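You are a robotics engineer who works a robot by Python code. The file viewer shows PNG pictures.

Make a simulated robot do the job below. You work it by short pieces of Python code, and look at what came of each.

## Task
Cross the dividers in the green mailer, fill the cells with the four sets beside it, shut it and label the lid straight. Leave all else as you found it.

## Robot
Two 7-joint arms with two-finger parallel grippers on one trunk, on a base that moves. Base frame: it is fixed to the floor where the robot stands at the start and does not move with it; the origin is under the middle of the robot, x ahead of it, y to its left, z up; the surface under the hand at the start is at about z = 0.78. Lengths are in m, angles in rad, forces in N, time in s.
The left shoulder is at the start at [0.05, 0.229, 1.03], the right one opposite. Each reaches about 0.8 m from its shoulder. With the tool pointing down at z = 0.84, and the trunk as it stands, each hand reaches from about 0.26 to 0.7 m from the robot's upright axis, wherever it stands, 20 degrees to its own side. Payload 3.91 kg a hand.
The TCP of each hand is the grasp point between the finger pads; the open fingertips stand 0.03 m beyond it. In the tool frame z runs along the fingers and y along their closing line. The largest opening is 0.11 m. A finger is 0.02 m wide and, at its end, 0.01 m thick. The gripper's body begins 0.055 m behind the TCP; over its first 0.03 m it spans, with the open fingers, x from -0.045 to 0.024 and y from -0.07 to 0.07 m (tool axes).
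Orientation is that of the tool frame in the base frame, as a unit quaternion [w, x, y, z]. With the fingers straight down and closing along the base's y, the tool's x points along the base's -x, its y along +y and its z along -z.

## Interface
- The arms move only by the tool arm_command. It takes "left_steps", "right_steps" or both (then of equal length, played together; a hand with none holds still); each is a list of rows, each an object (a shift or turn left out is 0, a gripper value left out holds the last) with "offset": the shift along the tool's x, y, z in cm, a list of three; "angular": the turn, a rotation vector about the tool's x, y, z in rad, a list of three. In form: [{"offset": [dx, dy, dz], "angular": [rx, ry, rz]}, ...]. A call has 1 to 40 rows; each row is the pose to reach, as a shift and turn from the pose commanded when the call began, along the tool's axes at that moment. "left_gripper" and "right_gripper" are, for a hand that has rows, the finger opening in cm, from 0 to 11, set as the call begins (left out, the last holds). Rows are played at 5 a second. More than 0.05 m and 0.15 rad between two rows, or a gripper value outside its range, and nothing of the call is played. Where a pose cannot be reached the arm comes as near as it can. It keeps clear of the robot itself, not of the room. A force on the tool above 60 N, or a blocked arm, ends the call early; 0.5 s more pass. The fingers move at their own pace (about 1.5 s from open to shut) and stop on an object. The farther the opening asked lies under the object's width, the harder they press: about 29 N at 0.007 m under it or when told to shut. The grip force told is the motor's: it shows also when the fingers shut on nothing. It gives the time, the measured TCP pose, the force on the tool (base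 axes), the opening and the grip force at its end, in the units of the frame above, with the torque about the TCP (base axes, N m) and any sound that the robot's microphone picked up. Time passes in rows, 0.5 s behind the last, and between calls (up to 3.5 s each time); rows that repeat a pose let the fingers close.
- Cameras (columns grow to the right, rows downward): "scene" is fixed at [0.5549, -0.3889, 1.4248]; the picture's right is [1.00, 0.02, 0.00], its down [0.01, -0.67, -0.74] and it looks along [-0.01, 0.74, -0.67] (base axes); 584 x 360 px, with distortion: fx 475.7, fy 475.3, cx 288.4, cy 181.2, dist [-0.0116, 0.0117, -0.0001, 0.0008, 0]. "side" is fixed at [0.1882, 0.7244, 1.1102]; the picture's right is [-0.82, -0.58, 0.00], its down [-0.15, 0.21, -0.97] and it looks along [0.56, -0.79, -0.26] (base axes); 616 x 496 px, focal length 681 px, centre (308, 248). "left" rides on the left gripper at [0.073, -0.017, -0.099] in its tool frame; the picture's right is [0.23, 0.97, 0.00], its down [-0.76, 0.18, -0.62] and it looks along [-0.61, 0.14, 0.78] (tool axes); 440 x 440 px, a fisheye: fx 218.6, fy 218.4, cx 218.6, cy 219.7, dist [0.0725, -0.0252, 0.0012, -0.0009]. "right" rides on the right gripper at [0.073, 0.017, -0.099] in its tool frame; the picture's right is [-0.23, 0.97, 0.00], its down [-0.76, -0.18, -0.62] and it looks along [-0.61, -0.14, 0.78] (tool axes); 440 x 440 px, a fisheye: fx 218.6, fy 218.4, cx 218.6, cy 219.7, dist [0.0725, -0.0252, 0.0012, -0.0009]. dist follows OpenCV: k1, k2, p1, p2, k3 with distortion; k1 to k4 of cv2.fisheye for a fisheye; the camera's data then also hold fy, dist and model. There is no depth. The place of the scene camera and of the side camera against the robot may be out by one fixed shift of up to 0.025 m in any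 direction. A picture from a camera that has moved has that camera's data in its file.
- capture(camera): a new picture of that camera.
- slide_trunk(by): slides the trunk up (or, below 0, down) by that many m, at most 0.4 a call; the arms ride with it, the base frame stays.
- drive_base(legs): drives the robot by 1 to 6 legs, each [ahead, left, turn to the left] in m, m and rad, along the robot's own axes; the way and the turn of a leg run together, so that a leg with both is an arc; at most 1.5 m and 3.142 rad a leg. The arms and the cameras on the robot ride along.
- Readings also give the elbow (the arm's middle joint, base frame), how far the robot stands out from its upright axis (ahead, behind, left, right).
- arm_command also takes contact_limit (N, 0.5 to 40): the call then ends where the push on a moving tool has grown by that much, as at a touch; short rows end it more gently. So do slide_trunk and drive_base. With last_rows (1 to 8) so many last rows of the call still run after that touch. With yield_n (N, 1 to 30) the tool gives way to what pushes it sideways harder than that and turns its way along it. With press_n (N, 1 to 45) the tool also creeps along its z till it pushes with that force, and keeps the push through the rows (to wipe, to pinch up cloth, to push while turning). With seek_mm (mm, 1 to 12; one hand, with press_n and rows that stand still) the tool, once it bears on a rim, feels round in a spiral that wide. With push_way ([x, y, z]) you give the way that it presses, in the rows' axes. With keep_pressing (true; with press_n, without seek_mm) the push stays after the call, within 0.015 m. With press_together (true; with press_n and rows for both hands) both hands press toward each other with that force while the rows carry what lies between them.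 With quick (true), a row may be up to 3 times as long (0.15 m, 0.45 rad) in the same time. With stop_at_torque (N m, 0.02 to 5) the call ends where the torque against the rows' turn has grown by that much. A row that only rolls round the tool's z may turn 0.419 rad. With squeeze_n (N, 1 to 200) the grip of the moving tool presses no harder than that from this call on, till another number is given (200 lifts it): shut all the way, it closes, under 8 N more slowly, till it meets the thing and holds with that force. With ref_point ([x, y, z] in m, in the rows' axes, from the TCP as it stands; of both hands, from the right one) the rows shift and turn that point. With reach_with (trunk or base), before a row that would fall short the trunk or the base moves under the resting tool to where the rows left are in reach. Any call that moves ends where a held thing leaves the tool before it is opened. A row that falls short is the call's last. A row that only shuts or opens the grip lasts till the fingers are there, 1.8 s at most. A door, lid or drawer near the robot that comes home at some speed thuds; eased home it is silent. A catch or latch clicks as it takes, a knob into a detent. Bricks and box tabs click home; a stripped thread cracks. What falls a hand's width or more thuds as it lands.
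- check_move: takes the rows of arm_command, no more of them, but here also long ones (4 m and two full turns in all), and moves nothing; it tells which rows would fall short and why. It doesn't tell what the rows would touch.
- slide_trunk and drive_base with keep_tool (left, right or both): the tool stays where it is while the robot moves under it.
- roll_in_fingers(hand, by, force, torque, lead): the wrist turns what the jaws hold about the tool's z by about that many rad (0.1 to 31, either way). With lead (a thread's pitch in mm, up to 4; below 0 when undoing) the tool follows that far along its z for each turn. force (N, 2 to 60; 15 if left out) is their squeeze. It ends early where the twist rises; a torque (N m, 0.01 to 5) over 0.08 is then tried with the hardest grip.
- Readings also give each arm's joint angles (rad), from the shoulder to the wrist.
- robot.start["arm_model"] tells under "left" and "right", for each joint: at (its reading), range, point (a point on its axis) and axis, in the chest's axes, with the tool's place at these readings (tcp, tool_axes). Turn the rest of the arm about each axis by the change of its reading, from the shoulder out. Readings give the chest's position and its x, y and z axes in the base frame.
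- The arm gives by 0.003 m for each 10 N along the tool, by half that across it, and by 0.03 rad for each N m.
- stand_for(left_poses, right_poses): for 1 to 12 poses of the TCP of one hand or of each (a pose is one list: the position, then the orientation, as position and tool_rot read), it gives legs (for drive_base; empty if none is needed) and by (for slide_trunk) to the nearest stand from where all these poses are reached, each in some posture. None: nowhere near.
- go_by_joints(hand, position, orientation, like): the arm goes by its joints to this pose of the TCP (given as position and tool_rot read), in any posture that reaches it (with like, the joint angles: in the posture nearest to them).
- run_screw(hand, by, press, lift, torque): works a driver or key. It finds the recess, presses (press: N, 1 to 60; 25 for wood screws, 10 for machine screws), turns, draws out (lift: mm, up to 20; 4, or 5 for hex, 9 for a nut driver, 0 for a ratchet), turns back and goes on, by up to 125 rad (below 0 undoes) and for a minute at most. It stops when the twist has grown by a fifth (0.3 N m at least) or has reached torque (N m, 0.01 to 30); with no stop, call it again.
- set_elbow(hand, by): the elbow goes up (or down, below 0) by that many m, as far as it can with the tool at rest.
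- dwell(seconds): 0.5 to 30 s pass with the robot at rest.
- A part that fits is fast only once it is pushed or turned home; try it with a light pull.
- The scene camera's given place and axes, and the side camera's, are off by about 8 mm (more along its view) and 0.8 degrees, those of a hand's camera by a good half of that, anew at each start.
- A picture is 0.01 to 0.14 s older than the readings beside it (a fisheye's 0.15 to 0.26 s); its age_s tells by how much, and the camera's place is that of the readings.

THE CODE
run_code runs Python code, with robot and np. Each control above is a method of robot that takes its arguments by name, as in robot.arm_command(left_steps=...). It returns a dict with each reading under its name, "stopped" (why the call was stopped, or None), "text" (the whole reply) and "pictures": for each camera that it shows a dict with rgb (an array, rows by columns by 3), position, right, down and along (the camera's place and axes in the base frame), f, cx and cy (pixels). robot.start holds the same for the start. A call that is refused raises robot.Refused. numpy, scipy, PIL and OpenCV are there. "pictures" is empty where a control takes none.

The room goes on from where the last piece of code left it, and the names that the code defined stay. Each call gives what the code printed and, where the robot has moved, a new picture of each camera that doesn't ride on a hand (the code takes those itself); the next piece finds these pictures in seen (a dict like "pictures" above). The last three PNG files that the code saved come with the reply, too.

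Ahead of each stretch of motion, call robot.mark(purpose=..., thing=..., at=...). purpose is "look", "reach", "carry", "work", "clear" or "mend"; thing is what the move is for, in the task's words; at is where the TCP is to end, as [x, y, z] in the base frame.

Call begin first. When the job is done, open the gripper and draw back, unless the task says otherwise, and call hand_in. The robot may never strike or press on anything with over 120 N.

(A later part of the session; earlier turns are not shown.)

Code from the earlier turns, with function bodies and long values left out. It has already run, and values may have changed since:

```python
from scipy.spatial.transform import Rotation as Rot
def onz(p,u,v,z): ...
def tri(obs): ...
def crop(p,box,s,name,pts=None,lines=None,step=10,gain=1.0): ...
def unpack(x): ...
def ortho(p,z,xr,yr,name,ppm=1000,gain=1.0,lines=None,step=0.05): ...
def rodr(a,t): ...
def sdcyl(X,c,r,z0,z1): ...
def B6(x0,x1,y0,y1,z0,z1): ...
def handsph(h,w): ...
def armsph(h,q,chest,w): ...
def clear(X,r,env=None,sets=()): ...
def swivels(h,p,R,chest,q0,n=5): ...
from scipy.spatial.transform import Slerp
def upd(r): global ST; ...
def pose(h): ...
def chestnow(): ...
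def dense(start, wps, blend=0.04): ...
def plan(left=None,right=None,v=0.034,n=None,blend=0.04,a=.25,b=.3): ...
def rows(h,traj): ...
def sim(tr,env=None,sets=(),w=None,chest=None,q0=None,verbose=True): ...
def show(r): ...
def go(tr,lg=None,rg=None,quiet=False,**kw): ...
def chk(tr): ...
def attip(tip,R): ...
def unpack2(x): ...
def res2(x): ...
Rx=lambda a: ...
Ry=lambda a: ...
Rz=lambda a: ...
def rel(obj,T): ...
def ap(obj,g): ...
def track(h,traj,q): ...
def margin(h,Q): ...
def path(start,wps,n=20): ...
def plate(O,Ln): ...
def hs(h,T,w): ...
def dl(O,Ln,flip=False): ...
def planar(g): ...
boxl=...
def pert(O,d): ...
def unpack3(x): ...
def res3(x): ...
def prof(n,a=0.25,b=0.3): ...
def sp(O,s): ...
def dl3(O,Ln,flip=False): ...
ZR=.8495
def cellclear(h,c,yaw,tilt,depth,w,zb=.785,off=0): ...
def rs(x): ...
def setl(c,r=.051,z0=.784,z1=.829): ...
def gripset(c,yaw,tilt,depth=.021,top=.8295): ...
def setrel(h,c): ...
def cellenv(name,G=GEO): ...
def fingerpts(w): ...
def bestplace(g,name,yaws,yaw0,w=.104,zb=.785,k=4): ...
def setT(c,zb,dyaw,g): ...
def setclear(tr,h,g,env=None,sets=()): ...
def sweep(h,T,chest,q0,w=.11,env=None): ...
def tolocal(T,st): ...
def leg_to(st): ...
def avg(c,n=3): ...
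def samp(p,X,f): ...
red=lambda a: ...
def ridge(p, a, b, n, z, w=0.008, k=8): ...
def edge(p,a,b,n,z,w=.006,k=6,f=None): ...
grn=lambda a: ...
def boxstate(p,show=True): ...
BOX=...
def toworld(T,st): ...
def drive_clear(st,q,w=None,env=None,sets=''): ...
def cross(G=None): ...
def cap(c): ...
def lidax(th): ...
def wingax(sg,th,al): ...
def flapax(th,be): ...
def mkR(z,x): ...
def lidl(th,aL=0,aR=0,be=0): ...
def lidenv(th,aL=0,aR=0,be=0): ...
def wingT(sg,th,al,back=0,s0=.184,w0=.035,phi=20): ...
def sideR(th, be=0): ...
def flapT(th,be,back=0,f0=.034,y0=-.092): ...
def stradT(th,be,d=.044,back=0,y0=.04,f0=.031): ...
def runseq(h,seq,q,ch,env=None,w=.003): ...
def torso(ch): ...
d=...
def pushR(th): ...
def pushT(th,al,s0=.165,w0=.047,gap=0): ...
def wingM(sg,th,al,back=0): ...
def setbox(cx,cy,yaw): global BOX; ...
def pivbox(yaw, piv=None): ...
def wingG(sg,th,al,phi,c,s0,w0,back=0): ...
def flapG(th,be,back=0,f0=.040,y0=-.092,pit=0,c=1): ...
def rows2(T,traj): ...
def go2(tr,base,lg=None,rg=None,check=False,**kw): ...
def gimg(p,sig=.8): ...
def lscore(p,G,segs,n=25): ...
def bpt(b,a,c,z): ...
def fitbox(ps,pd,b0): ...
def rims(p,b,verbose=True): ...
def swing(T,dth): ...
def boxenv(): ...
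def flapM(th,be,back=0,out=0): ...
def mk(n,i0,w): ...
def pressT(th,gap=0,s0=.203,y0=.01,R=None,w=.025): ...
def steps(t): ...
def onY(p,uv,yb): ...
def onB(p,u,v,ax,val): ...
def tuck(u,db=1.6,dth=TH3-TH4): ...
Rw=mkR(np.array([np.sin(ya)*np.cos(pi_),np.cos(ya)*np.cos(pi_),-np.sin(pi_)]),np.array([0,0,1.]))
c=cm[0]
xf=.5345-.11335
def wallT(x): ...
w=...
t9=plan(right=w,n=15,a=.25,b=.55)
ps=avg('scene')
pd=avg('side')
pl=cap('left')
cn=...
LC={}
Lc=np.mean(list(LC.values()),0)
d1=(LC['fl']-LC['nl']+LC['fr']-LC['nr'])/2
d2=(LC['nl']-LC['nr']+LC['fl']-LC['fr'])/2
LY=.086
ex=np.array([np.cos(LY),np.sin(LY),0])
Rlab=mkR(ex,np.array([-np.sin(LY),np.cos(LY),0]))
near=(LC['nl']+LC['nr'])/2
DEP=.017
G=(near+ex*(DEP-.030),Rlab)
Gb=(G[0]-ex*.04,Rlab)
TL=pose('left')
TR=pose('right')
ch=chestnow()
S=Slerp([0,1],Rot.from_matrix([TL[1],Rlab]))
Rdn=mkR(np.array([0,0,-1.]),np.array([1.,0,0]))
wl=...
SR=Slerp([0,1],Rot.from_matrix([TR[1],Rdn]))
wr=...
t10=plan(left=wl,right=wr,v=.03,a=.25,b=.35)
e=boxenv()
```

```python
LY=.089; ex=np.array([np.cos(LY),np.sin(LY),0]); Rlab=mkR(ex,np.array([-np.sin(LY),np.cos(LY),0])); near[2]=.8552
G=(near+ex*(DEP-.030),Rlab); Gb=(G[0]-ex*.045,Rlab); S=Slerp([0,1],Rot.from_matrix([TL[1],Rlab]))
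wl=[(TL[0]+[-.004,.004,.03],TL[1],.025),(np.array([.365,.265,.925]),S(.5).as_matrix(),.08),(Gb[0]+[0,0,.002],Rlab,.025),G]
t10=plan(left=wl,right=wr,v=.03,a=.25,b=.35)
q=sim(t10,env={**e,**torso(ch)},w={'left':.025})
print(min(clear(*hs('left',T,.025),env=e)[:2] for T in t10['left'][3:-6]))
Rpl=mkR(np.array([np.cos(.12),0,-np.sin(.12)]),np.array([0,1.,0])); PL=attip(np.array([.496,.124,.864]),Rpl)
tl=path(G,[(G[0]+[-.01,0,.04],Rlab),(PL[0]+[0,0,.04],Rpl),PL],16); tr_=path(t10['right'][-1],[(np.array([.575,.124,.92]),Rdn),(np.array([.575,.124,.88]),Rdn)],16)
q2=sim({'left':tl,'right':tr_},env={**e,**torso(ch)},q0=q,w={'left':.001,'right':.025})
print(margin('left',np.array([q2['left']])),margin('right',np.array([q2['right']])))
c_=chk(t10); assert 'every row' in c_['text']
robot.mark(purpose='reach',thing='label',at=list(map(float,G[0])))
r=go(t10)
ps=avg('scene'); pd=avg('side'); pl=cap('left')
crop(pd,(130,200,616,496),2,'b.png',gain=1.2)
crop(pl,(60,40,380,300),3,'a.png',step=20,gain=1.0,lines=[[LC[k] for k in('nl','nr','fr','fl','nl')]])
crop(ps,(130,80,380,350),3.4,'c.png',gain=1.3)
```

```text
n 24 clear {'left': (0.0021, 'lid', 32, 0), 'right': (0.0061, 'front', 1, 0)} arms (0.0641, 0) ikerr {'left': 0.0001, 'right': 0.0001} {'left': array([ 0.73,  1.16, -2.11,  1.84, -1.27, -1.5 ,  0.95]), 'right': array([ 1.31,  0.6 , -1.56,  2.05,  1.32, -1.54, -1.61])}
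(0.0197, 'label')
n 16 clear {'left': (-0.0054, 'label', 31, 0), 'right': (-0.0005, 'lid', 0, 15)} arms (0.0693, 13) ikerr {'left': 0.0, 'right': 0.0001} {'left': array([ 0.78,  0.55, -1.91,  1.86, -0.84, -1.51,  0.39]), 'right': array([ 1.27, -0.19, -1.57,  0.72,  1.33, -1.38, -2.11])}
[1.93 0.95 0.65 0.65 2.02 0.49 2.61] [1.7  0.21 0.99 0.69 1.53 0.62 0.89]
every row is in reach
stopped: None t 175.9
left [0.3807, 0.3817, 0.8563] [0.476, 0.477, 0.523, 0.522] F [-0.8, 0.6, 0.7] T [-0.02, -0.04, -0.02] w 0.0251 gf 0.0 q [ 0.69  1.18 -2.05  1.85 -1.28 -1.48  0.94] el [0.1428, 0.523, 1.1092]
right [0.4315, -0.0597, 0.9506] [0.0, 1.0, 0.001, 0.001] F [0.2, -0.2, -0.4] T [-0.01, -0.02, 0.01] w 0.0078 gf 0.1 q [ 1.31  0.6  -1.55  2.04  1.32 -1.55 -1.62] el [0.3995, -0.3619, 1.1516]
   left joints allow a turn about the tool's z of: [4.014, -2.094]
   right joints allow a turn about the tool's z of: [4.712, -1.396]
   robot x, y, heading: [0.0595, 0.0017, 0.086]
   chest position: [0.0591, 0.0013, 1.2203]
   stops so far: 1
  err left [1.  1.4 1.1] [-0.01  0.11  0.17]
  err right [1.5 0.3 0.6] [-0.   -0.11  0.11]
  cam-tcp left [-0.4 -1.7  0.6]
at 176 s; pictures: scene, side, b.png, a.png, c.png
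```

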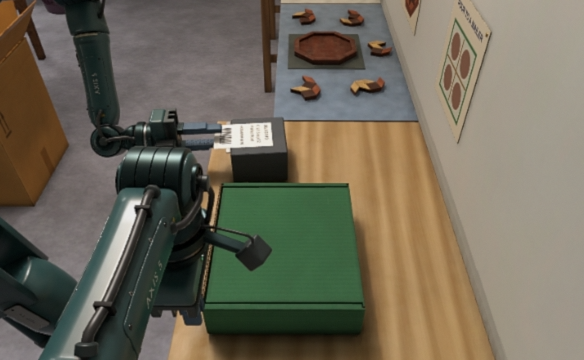

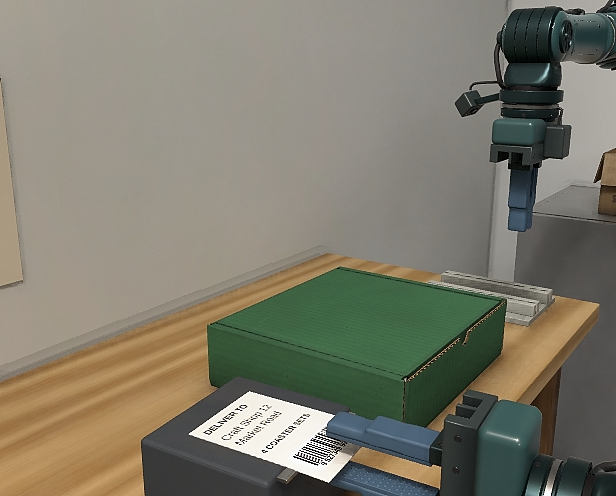

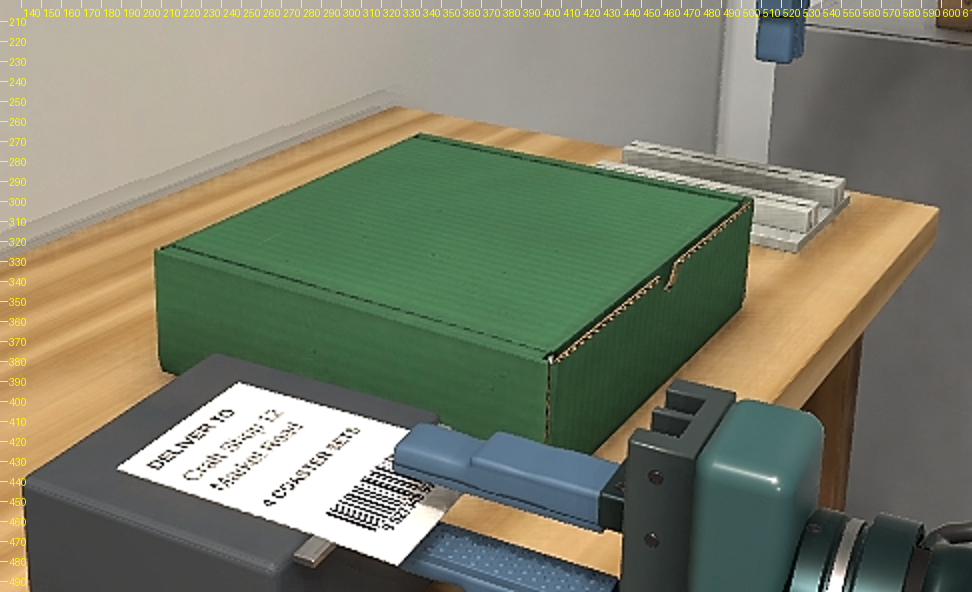

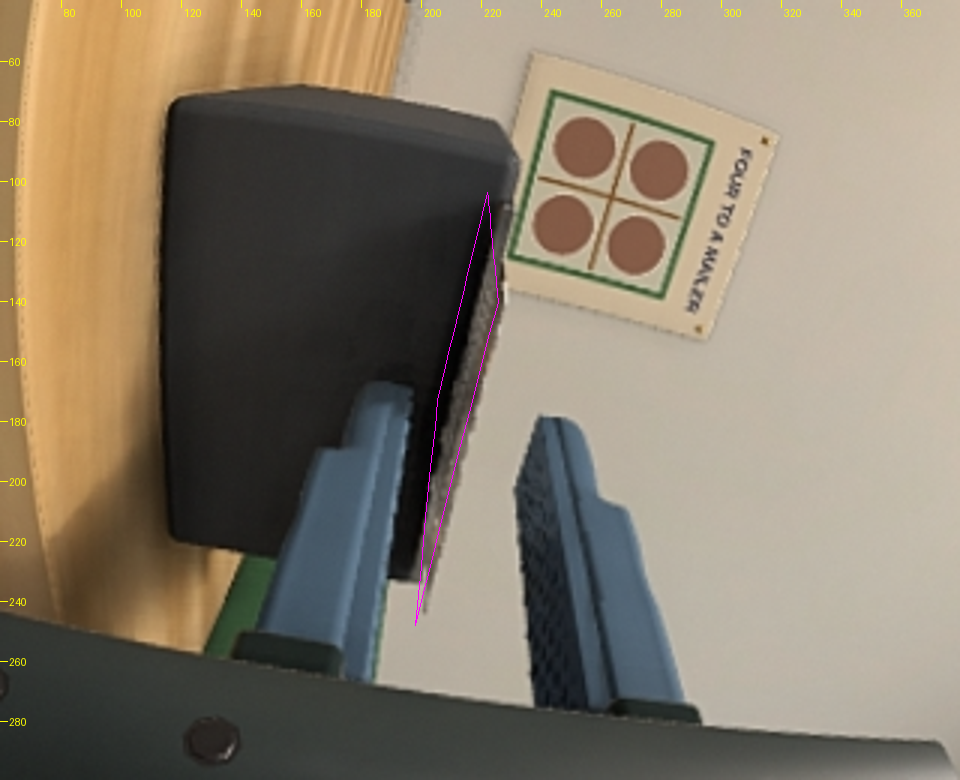

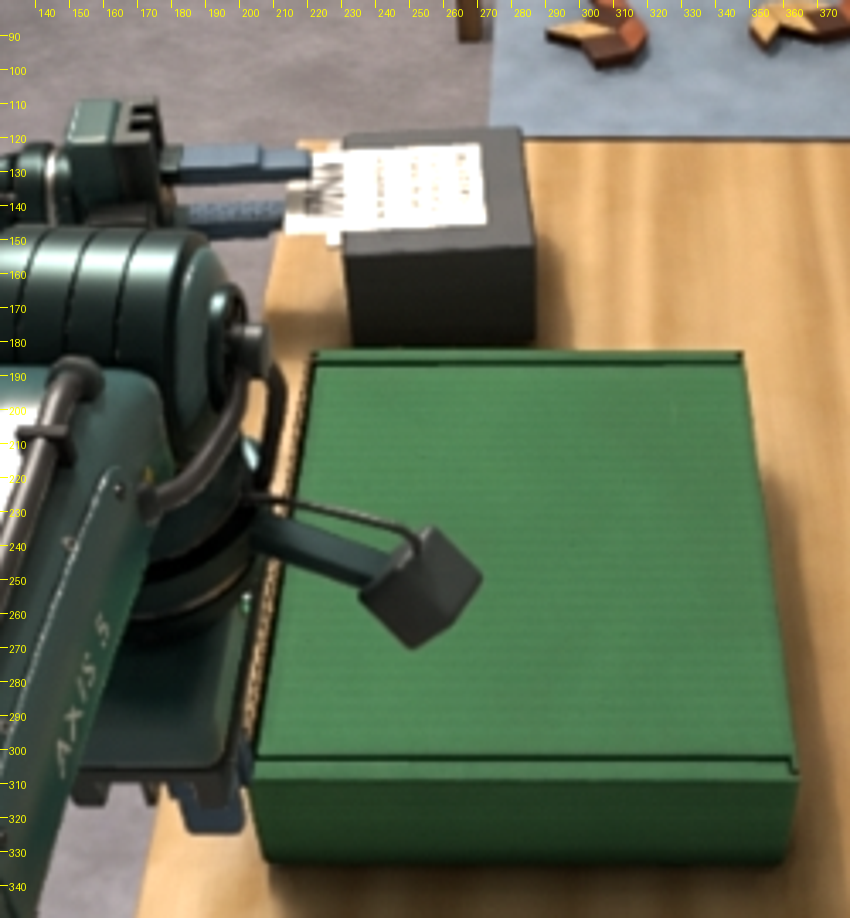

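```python
robot.mark(purpose='reach',thing='label',at=list(map(float,pose('left')[0])))
r=go({'left':[pose('left')]},lg=0,squeeze_n=25)
pd=avg('side'); pl=cap('left')
crop(pd,(150,360,480,496),3,'b.png',gain=1.0)
crop(pl,(120,80,320,280),4,'a.png',step=20,gain=1.0)
```

```text
stopped: None t 176.9
left [0.3805, 0.3817, 0.8562] [0.476, 0.477, 0.523, 0.522] F [0.9, 0.5, 0.0] T [0.03, 0.03, 0.04] w 0.0003 gf 28.9 q [ 0.69  1.18 -2.05  1.85 -1.28 -1.48  0.94] el [0.1428, 0.523, 1.1092]
right [0.4315, -0.0598, 0.9506] [0.0, 1.0, 0.001, 0.001] F [-0.9, 0.1, -0.1] T [0.0, 0.01, 0.03] w 0.0078 gf 0.1 q [ 1.31  0.6  -1.55  2.04  1.32 -1.55 -1.62] el [0.3995, -0.3619, 1.1516]
   left joints allow a turn about the tool's z of: [4.014, -2.094]
   robot x, y, heading: [0.0595, 0.0017, 0.086]
   chest position: [0.0592, 0.0014, 1.2203]
   stops so far: 1
  err left [-0.2  0.  -0.1] [0. 0. 0.]
  cam-tcp left [-0.3 -1.7  0.7]
at 177 s; pictures: scene, side, b.png, a.png
```

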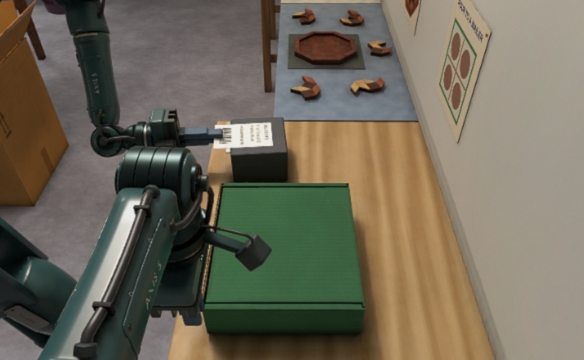

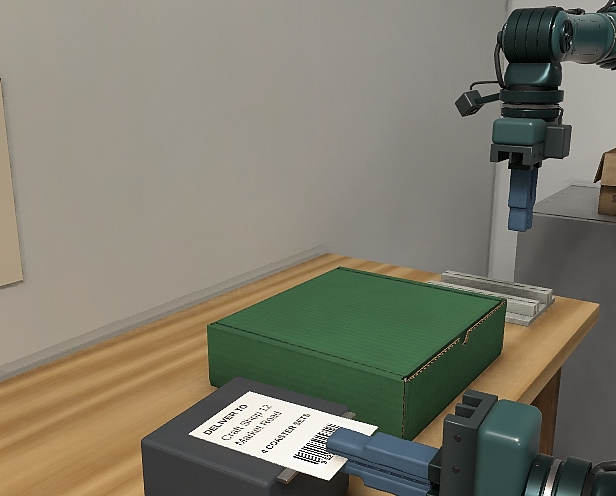

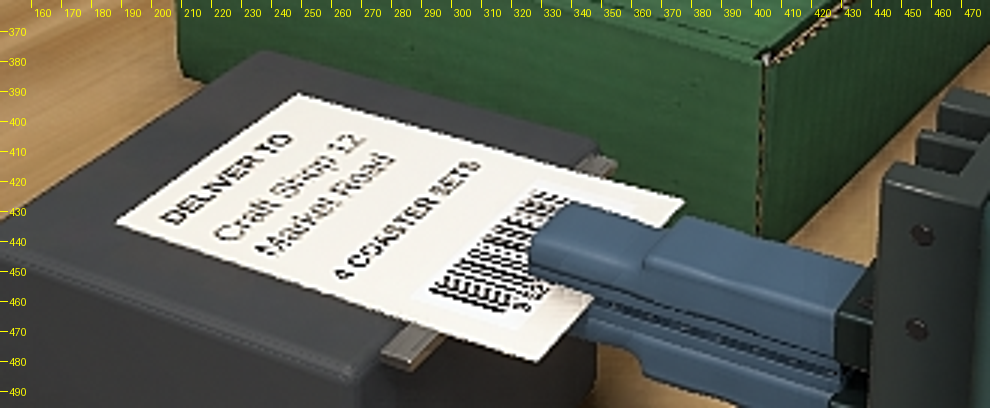

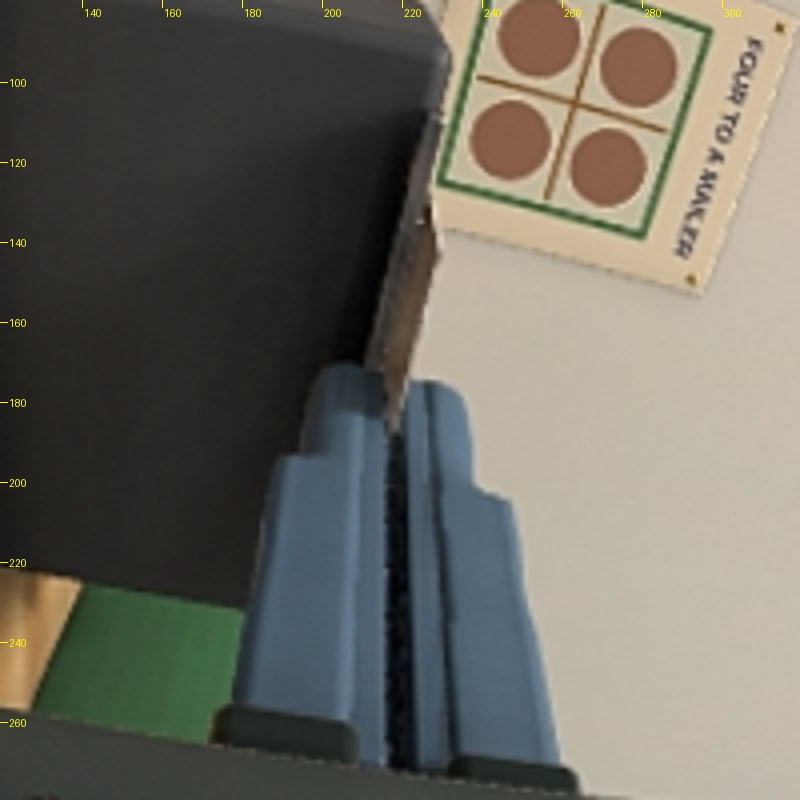

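```python
TL=pose('left'); tip0=TL[0]+TL[1][:,2]*.030; ey=np.array([-np.sin(LY),np.cos(LY),0])
def peel(u,H=.06):
    h=H*u; pch=min(np.arcsin(h/.098),np.radians(12)+ (np.arcsin(min(h/.098,1))-np.radians(12))*.0) if h/.098>np.sin(np.radians(12)) else np.arcsin(h/.098)
    R=rodr(ey,pch)@TL[1]; tp=tip0+ex*.2*h+np.array([0,0,h]); return tp-R[:,2]*.030,R
t11={'left':[peel(u) for u in prof(12,.3,.3)]}; print(steps(t11)); sim(t11,env={k:e[k] for k in('disp','table','front','wl')})
robot.mark(purpose='work',thing='peel the label off its dispenser',at=list(map(float,t11['left'][-1][0])))
r=go(t11,contact_limit=8)
pd=avg('side'); pl=cap('left'); ps=avg('scene')
crop(pd,(130,260,520,496),2.6,'b.png',gain=1.0)
crop(pl,(100,40,340,280),3.6,'a.png',step=20,gain=1.0)
```

```text
{'left': (np.float64(0.009), 0.07)}
n 12 clear {'left': (0.0095, 'disp', 31, 2)} arms (0.3494, 11) ikerr {'left': 0.0001} {'left': array([ 0.87,  1.46, -2.  ,  2.2 , -1.06, -1.13,  0.74])}
stopped: None t 180.2
left [0.3922, 0.3824, 0.9218] [0.425, 0.526, 0.572, 0.466] F [-0.7, -0.6, 0.1] T [0.01, -0.03, -0.05] w 0.0002 gf 28.6 q [ 0.84  1.46 -1.97  2.2  -1.07 -1.13  0.74] el [0.0975, 0.5396, 1.1803]
right [0.4315, -0.0598, 0.9506] [0.0, 1.0, 0.001, 0.001] F [0.7, 0.3, 0.3] T [0.03, -0.01, 0.02] w 0.0078 gf 0.1 q [ 1.31  0.6  -1.55  2.04  1.32 -1.55 -1.62] el [0.3995, -0.3619, 1.1516]
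   left joints allow a turn about the tool's z of: [3.665, -2.269]
   robot x, y, heading: [0.0595, 0.0017, 0.086]
   chest position: [0.0591, 0.0013, 1.2203]
   stops so far: 1
  err left [-0.9 -0.4 -0.6] [ 0.21 -0.22 -0.28]
  cam-tcp left [ 0.4 -0.2  1.2]
at 180 s; pictures: scene, side, b.png, a.png
```

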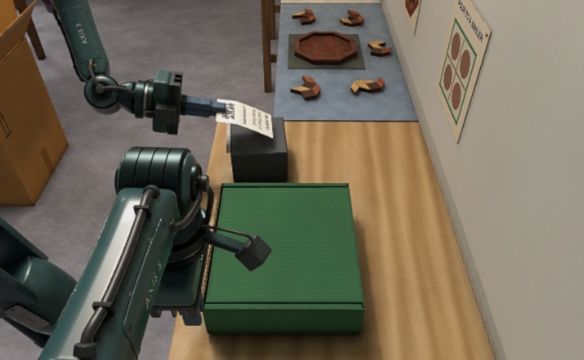

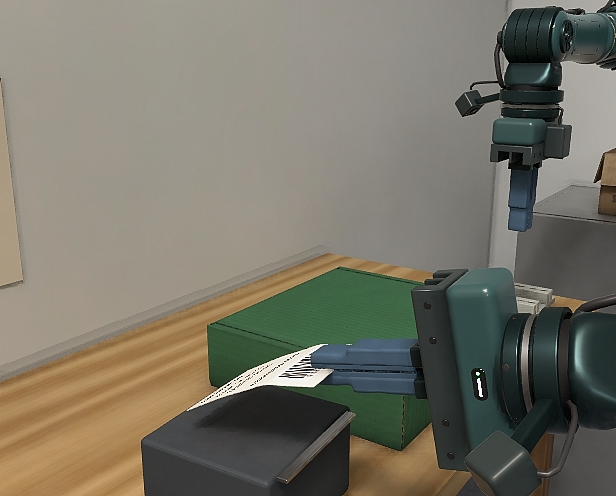

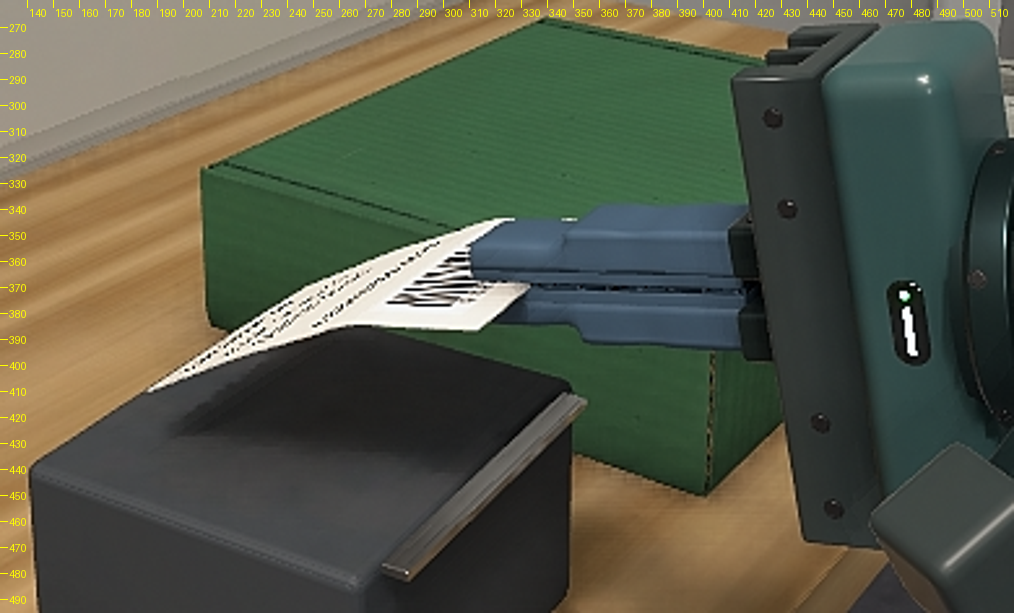

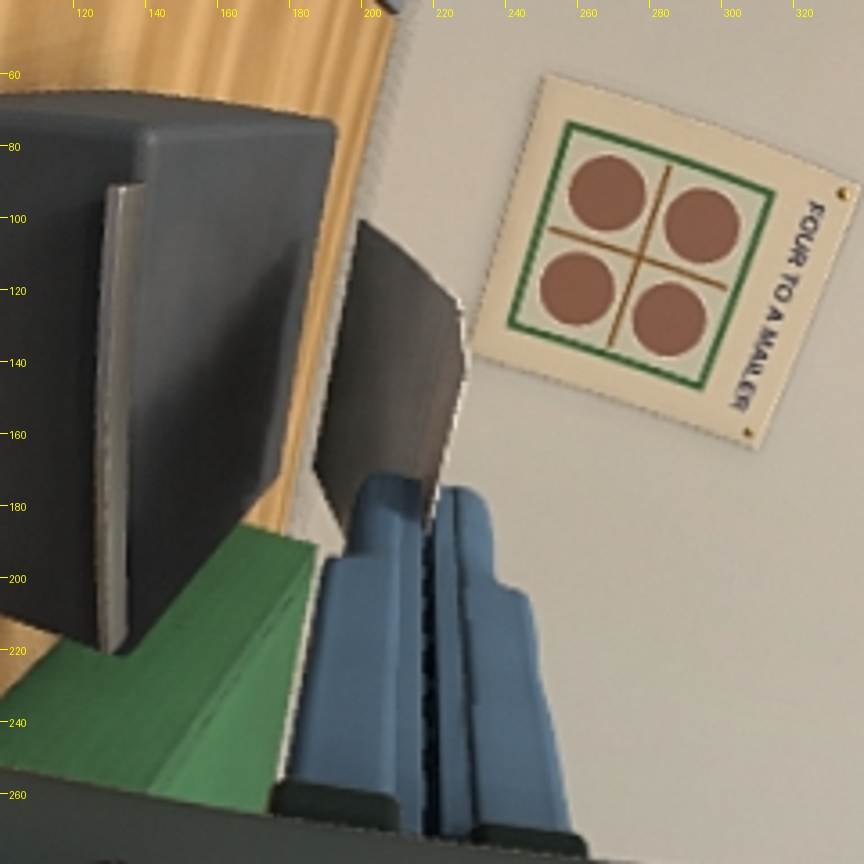

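```python
crop(ps,(205,88,295,150),10,'a.png',step=5)
crop(pd,(180,330,370,420),5.4,'b.png',step=10)
ortho(ps,ZR,(.39,.69),(-.04,.29),'c.png',ppm=2800,gain=1.7,step=.02)
pr=avg('right')
# lid edges from the dark gaps
def dark(p,a,b,n,z,w=.005,k=9):
    out=[]; s=np.linspace(-w,w,61)
    for t in np.linspace(0,1,k):
        c=np.array(a)*(1-t)+np.array(b)*t; X=np.c_[c[0]+s*n[0],c[1]+s*n[1],np.full(len(s),z)]
        v=samp(p,X,lambda a:a[...,1].astype(float)); g=np.maximum((v.max()+v.min())/2-v,0); out.append(c+np.array(n)*(g@s/g.sum()))
    return np.array(out)
for nm,p_,yy in(('R scene',ps,.005),('L scene',ps,.244),('R hand',pr,.005)):
    d=dark(p_,(.44,yy),(.635,yy),(0,1),ZR); k=np.polyfit(d[:,0]-.536,d[:,1],1); print(nm,k.round(4),((d[:,1]-np.polyval(k,d[:,0]-.536))*1000).round(1))
d=edge(ps,(.651,.02),(.650,.23),(1,0),ZR,w=.005,k=8); print('rear',np.polyfit(d[:,1]-.124,d[:,0],1).round(4))
```

```text
cam-tcp right [ 1.4 -0.5  0.2]
  cam-tcp right [ 1.4 -0.5  0.2]
  cam-tcp right [ 1.4 -0.5  0.2]
R scene [0.0096 0.0053] [-0.1 -0.   0.1  0.   0.   0.   0.   0.1 -0.2]
L scene [0.0111 0.2441] [ 0.  -0.  -0.2  0.2  0.   0.  -0.2  0.2 -0.1]
code118:10: RuntimeWarning: invalid value encountered in scalar divide
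  v=samp(p,X,lambda a:a[...,1].astype(float)); g=np.maximum((v.max()+v.min())/2-v,0); out.append(c+np.array(n)*(g@s/g.sum()))
Traceback (most recent call last):
  File "code118", line 13, in <module>
    d=dark(p_,(.44,yy),(.635,yy),(0,1),ZR); k=np.polyfit(d[:,0]-.536,d[:,1],1); print(nm,k.round(4),((d[:,1]-np.polyval(k,d[:,0]-.536))*1000).round(1))
                                              ~~~~~~~~~~^^^^^^^^^^^^^^^^^^^^^^
numpy.linalg.LinAlgError: SVD did not converge in Linear Least Squares
at 180 s; pictures: a.png, b.png, c.png
```

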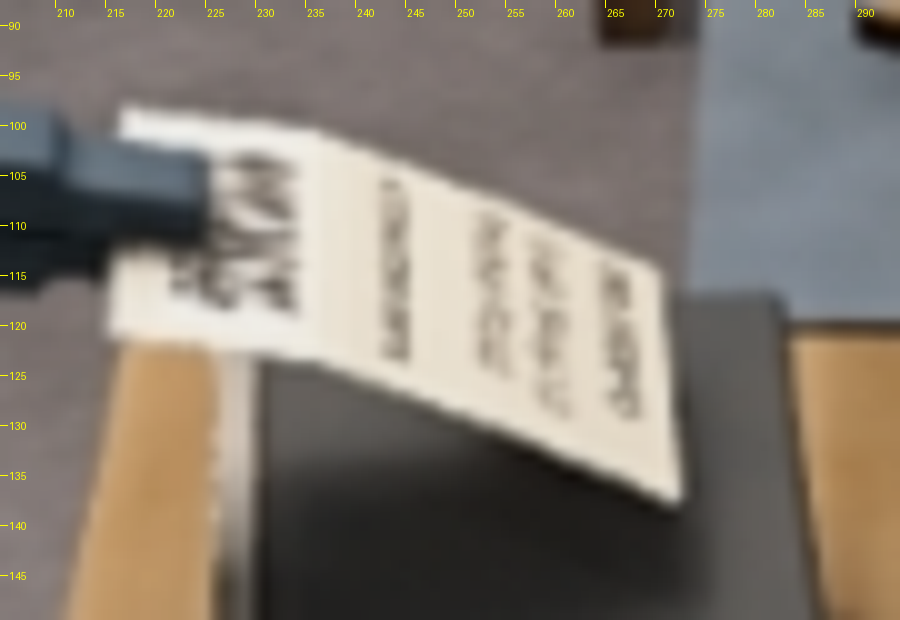

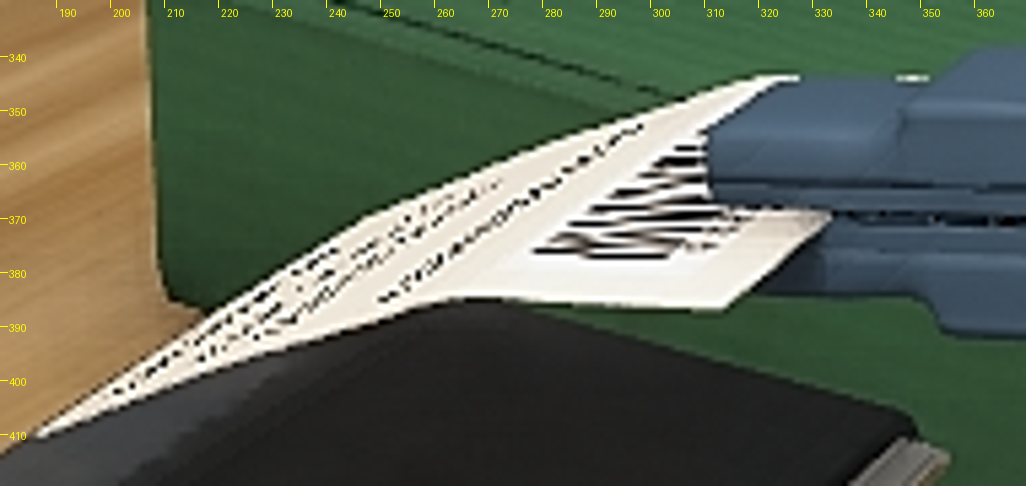

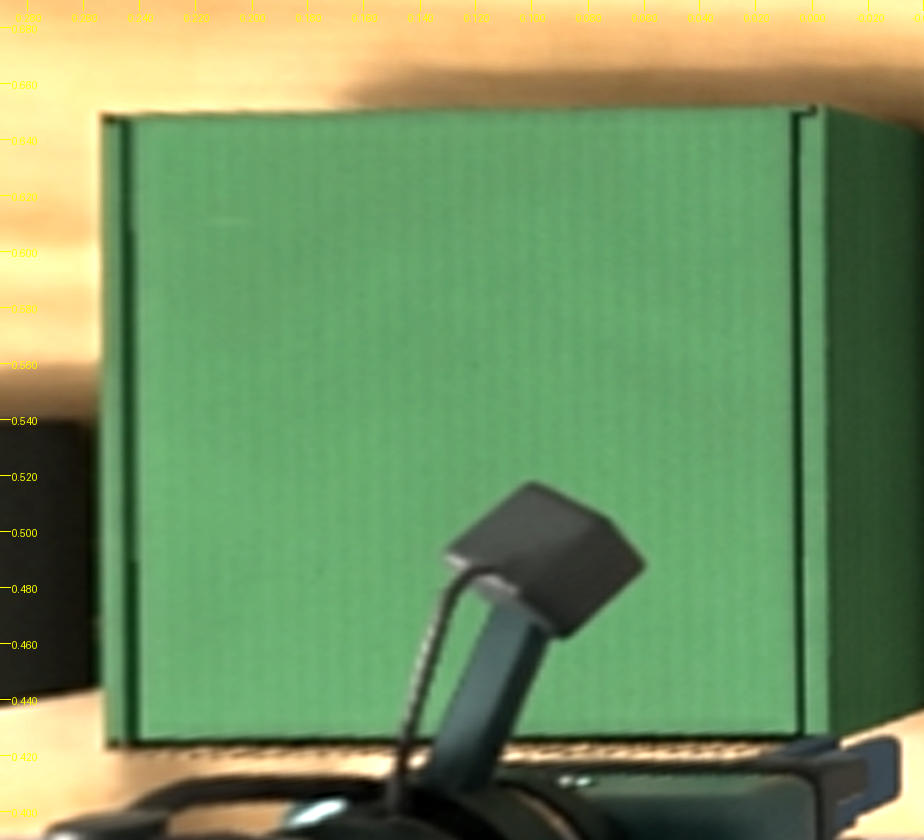

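```python
cn={'nl':((313.7,386.7),(216.6,98.0)),'nr':((352,343.8),(215.3,121.3)),'h1l':((263,384.7),(236,100.5)),'fl':((186,410.3),(270.3,114.6)),'fr':((247,369.7),(272.8,138))}
P={}
TL=pose('left')
for k,(a,b_) in cn.items():
    P[k],e_=tri([(pd,*a),(ps,*b_)]); print(k,P[k],e_,'tool',(TL[1].T@(P[k]-TL[0])).round(4))
d1=(P['fl']-P['nl']+P['fr']-P['nr'])/2; print('yaw long',np.arctan2(d1[1],d1[0]),'short',[np.arctan2(-(P[a]-P[b])[0],(P[a]-P[b])[1]).round(4) for a,b in(('nl','nr'),('fl','fr'))])
print('tool yaw',np.arctan2(TL[1][1,2],TL[1][0,2]),np.arctan2(-TL[1][0,0],TL[1][1,0]),'roll',TL[1][2,0],'pitch',np.degrees(np.arcsin(-TL[1][2,2])))
d=edge(ps,(.651,.02),(.650,.23),(1,0),ZR,w=.005,k=8); print('rear',np.polyfit(d[:,1]-.124,d[:,0],1).round(4))
```

```text
nl [0.4002 0.421  0.9191] [0.1, 0.1] tool [ 0.0377 -0.0005  0.0117]
nr [0.4112 0.3488 0.918 ] [4.9, 4.9] tool [-0.0351 -0.0003  0.0164]
h1l [0.4375 0.4248 0.9111] [0.1, 0.1] tool [ 0.0383 -0.0006  0.05  ]
fl [0.504  0.4302 0.874 ] [0.2, 0.2] tool [ 0.0377 -0.0232  0.1229]
fr [0.512  0.3533 0.8736] [0.4, 0.4] tool [-0.0396 -0.023   0.1242]
yaw long 0.06686011562791123 short [np.float64(0.1512), np.float64(0.1037)]
tool yaw 0.08785314433122444 0.08700684188841437 roll 0.0040253943279080495 pitch 11.872902070606923
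rear [-0.0177  0.6518]
at 180 s; pictures: none, as the robot has not moved
```

```python
LYAW=.0115; setbox(.5375,.1247,LYAW)
CL=np.array([.5382,.1247,.8505]); fx=np.array([np.cos(LYAW),np.sin(LYAW),0]); fy=np.array([-np.sin(LYAW),np.cos(LYAW),0])
pch=np.radians(12); Rpl=mkR(fx*np.cos(pch)-np.array([0,0,np.sin(pch)]),fy)
FAR=CL+fx*.0576+fy*.001
def labT(ang,lift=0,R=Rpl):
    tp=FAR+.0963*(-np.cos(ang)*fx+np.sin(ang)*np.array([0,0,1.]))+[0,0,lift]; return tp-R[:,2]*.030,R
A0=np.arctan2(.0419,.0867); A1=np.arcsin(.0122/.0963)
Hv=labT(A0,.008); print(Hv[0],labT(A1)[0])
t12=plan(left=[((TL[0]+Hv[0])/2+[0,0,.014],Slerp([0,1],Rot.from_matrix([TL[1],Rpl]))(.5).as_matrix(),.12),Hv],v=.025,a=.35,b=.45)
e=boxenv(); e['lid']=lidenv(0)['lid']; e.pop('label')
print(steps(t12)); sim(t12,env={**e,**torso(chestnow())}); print([round((T[0]+T[1]@np.array([0,-.023,.1235]))[2],4) for T in t12['left']])
c_=chk(t12); assert 'every row' in c_['text']
robot.mark(purpose='carry',thing='label to the middle of the mailer lid',at=list(map(float,Hv[0])))
r=go(t12)
ps=avg('scene'); pd=avg('side'); pl=cap('left')
goal=[[CL+a*fx*.0576+b_*fy*.0385 for a,b_ in((-1,-1),(1,-1),(1,1),(-1,1),(-1,-1))]]
crop(pd,(240,220,560,420),3.2,'b.png',lines=goal)
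crop(ps,(200,170,370,320),6,'a.png',lines=goal,step=10)
```

```text
[0.4797 0.125  0.9066] [0.4709 0.1249 0.8689]
{'left': (np.float64(0.024), 0.007)}
n 19 clear {'left': (0.02, 'front', 63, 18)} arms (0.1087, 18) ikerr {'left': 0.0001} {'left': array([ 0.84,  0.59, -1.82,  2.01, -0.67, -1.49,  0.25])}
[np.float64(0.874), np.float64(0.8742), np.float64(0.8746), np.float64(0.8752), np.float64(0.876), np.float64(0.8769), np.float64(0.8777), np.float64(0.8776), np.float64(0.8767), np.float64(0.8749), np.float64(0.8723), np.float64(0.8693), np.float64(0.8664), np.float64(0.864), np.float64(0.862), np.float64(0.8605), np.float64(0.8594), np.float64(0.8587), np.float64(0.8585)]
every row is in reach
stopped: None t 184.3
left [0.4792, 0.1255, 0.9051] [0.439, 0.546, 0.553, 0.45] F [0.0, 0.1, -0.6] T [0.01, -0.03, 0.02] w 0.0002 gf 29.3 q [ 0.86  0.59 -1.84  2.01 -0.65 -1.51  0.26] el [0.2742, 0.4041, 1.0423]
right [0.4315, -0.0598, 0.9507] [0.0, 1.0, 0.001, 0.002] F [-0.4, 0.3, 0.3] T [0.0, 0.04, 0.01] w 0.0078 gf 0.0 q [ 1.31  0.6  -1.56  2.04  1.32 -1.55 -1.62] el [0.3995, -0.3619, 1.1516]
   left joints allow a turn about the tool's z of: [3.84, -3.491]
   robot x, y, heading: [0.0595, 0.0017, 0.086]
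   chest position: [0.0591, 0.0013, 1.2206]
   stops so far: 1
  err left [-0.5  0.5 -1.5] [0.34 0.06 0.34]
  cam-tcp left [ 0.9  0.2 -0.1]
at 184 s; pictures: scene, side, b.png, a.png
```

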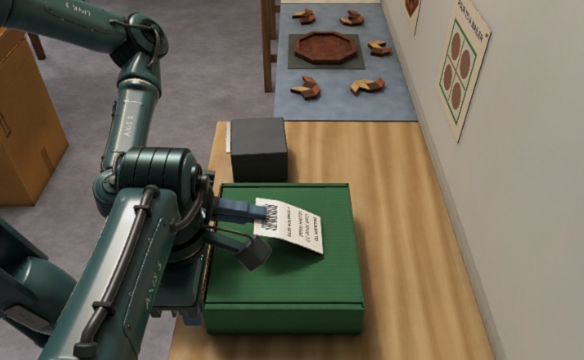

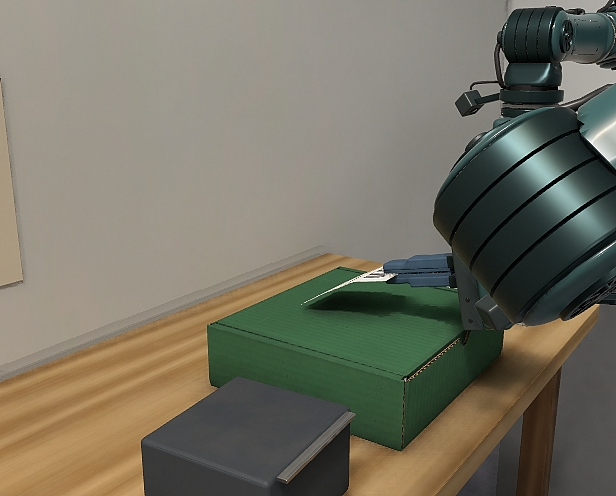

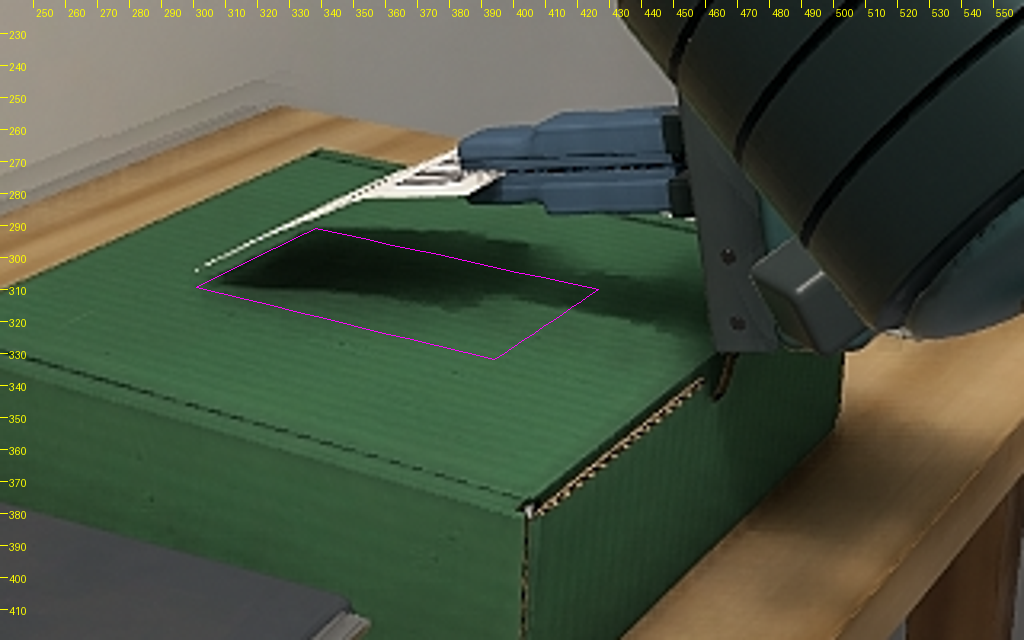

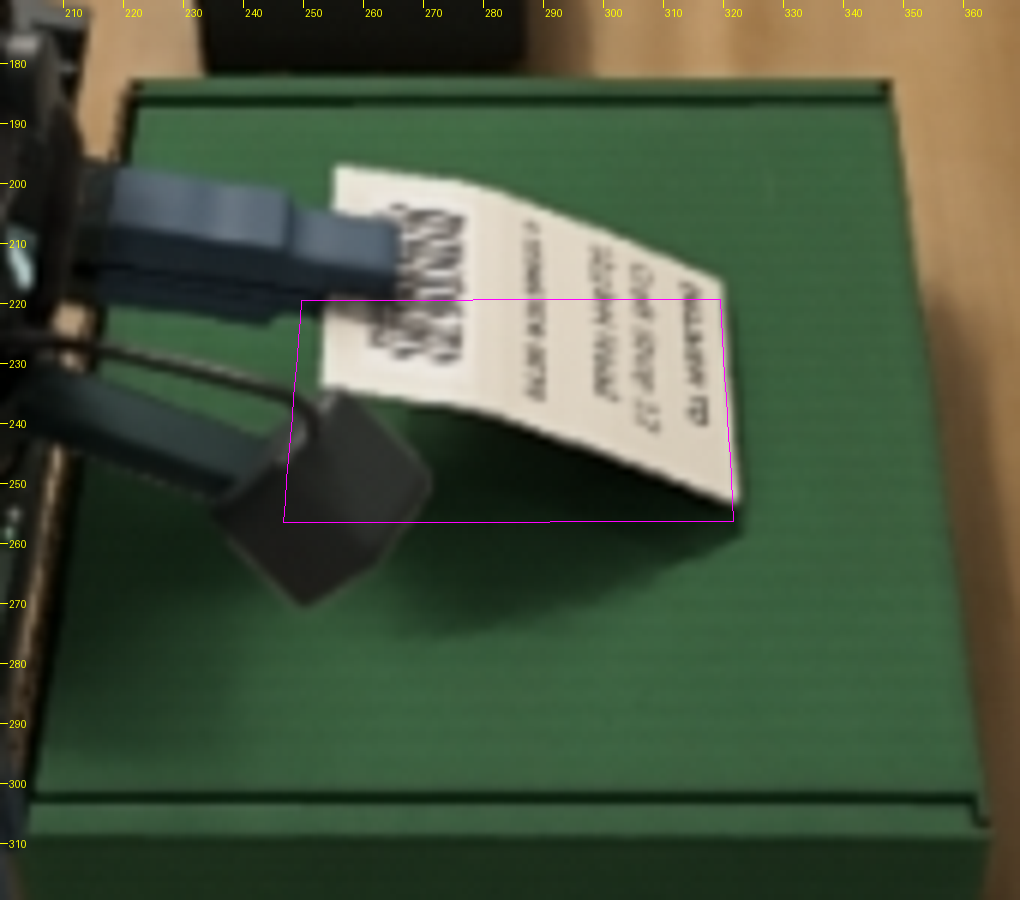

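```python
TL=pose('left'); Rd=lambda a:a[...,0].astype(float)
pf=TL[0]+TL[1]@np.array([0,-.023,.1235]); pn=TL[0]+TL[1]@np.array([0,0,.0118]); print(pf,pn)
d=edge(ps,(pf[0],.095),(pf[0],.156),(1,0),pf[2],w=.005,k=9,f=Rd); k=np.polyfit(d[:,1]-.125,d[:,0],1); print('far edge yaw',-k[0],k[1])
d=edge(ps,(pn[0],.092),(pn[0],.108),(1,0),pn[2],w=.005,k=4,f=Rd); d2=edge(ps,(pn[0],.153),(pn[0],.160),(1,0),pn[2],w=.005,k=3,f=Rd); d=np.r_[d,d2]; k=np.polyfit(d[:,1]-.125,d[:,0],1); print('near edge yaw',-k[0],k[1])
for nm,(u1,v1),(u2,v2) in(('left',(255.2,196.8),(319.8,216.3)),('right',(253,234),(323,253.5))):
    a=onz(ps,u1,v1,pn[2]); b_=onz(ps,u2,v2,pf[2]); print(nm,a.round(4),b_.round(4),np.arctan2(*(b_-a)[[1,0]]).round(4))
print('tool yaw',np.arctan2(TL[1][1,2],TL[1][0,2]),np.arctan2(-TL[1][0,0],TL[1][1,0]))
d=edge(ps,(.4255,.02),(.4235,.23),(1,0),ZR,w=.003,k=8,f=lambda a:a[...,1].astype(float)-a[...,0]); print('lid front',np.polyfit(d[:,1]-.124,d[:,0],1).round(4))
d=edge(ps,(.653,.02),(.649,.23),(1,0),ZR,w=.005,k=8,f=lambda a:(a[...,1].astype(float)-a[...,0])/(a[...,1].astype(float)+a[...,0])); print('rear',np.polyfit(d[:,1]-.124,d[:,0],1).round(4))
```

```text
[0.5951 0.1278 0.8568] [0.4907 0.1257 0.9026]
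far edge yaw 0.018335194239022124 0.5962073636521555
near edge yaw 0.014626527127308327 0.4929057358114553
left [0.4919 0.1634 0.9026] [0.5957 0.1649 0.8568] 0.0146
right [0.4936 0.0861 0.9026] [0.5978 0.0875 0.8568] 0.0135
tool yaw 0.018742162526751715 0.01748812662479406
lid front [-0.0133  0.4244]
code121:9: RuntimeWarning: invalid value encountered in divide
  d=edge(ps,(.653,.02),(.649,.23),(1,0),ZR,w=.005,k=8,f=lambda a:(a[...,1].astype(float)-a[...,0])/(a[...,1].astype(float)+a[...,0])); print('rear',np.polyfit(d[:,1]-.124,d[:,0],1).round(4))
rear [-0.019   0.6507]
at 184 s; pictures: none, as the robot has not moved
```

```python
TR=pose('right'); Rpr=mkR(np.array([0,0,-1.]),fx)
def dab(a,h): return (CL+fx*a+np.array([0,0,.030+h]),Rpr)
n=18
ul=np.r_[prof(12,.3,.4),np.ones(n-12)]
def lowr(u):
    k=.18
    if u<k: return labT(A0,.008*(1-u/k)+.0015*u/k)
    v=(u-k)/(1-k); return labT(A0+(A1-A0)*v,.0015-.0003*v)
t13=plan(right=[(np.array([.565,.06,.945]),Rpr,.08),(dab(.040,.035)[0],Rpr,.02),dab(.040,.007)],n=n,a=.3,b=.45)
t13['left']=[lowr(u) for u in ul]
print(steps(t13)); sim(t13,env={**e,**torso(chestnow())},w={'right':.03})
base={'left':Hv,'right':TR}
c_=go2(t13,base,check=True); assert 'every row' in c_['text']
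robot.mark(purpose='carry',thing='lay the label on the mailer lid, far end first',at=list(map(float,t13['left'][-1][0])))
r=go2(t13,base,rg=3)
ps=avg('scene'); pd=avg('side'); pr=cap('right'); pl=cap('left')
crop(pd,(260,230,500,370),4,'b.png',lines=goal)
crop(pr,(60,40,380,300),3,'a.png',lines=goal,step=20)
crop(pl,(100,40,340,280),3.6,'c.png',step=20)
```

```text
{'right': (np.float64(0.025), 0.001), 'left': (np.float64(0.005), 0.0)}
n 18 clear {'right': (0.007, 'lid', 0, 17), 'left': (0.0018, 'lid', 38, 11)} arms (0.069, 17) ikerr {'right': 0.0001, 'left': 0.0001} {'right': array([ 1.28, -0.2 , -1.57,  0.71,  1.33, -1.4 , -2.13]), 'left': array([ 0.8 ,  0.56, -1.88,  1.91, -0.72, -1.49,  0.34])}
every row is in reach
stopped: None t 188.2
left [0.471, 0.1261, 0.8702] [0.439, 0.546, 0.553, 0.45] F [0.4, -0.8, -0.1] T [0.0, 0.0, 0.04] w 0.0002 gf 29.0 q [ 0.79  0.56 -1.87  1.92 -0.73 -1.49  0.32] el [0.2626, 0.3985, 1.0226]
right [0.5805, 0.1231, 0.8863] [0.002, 1.0, 0.006, -0.002] F [-0.5, 0.4, 0.1] T [0.0, 0.0, 0.0] w 0.0298 gf 0.0 q [ 1.27 -0.21 -1.53  0.69  1.3  -1.41 -2.15] el [0.4075, -0.1167, 1.1316]
   left joints allow a turn about the tool's z of: [3.84, -3.316]
   right joints allow a turn about the tool's z of: [5.236, -0.873]
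   robot x, y, heading: [0.0595, 0.0017, 0.086]
   chest position: [0.0591, 0.0013, 1.2206]
   stops so far: 1
  err right [ 2.3 -2.1 -1.2] [-0.23  0.23  0.03]
  err left [0.1 1.2 0.1] [0.34 0.06 0.34]
  cam-tcp right [ 1.1  2.3 -0.6]
  cam-tcp left [ 0.9 -1.   0.3]
at 188 s; pictures: scene, side, b.png, a.png, c.png
```

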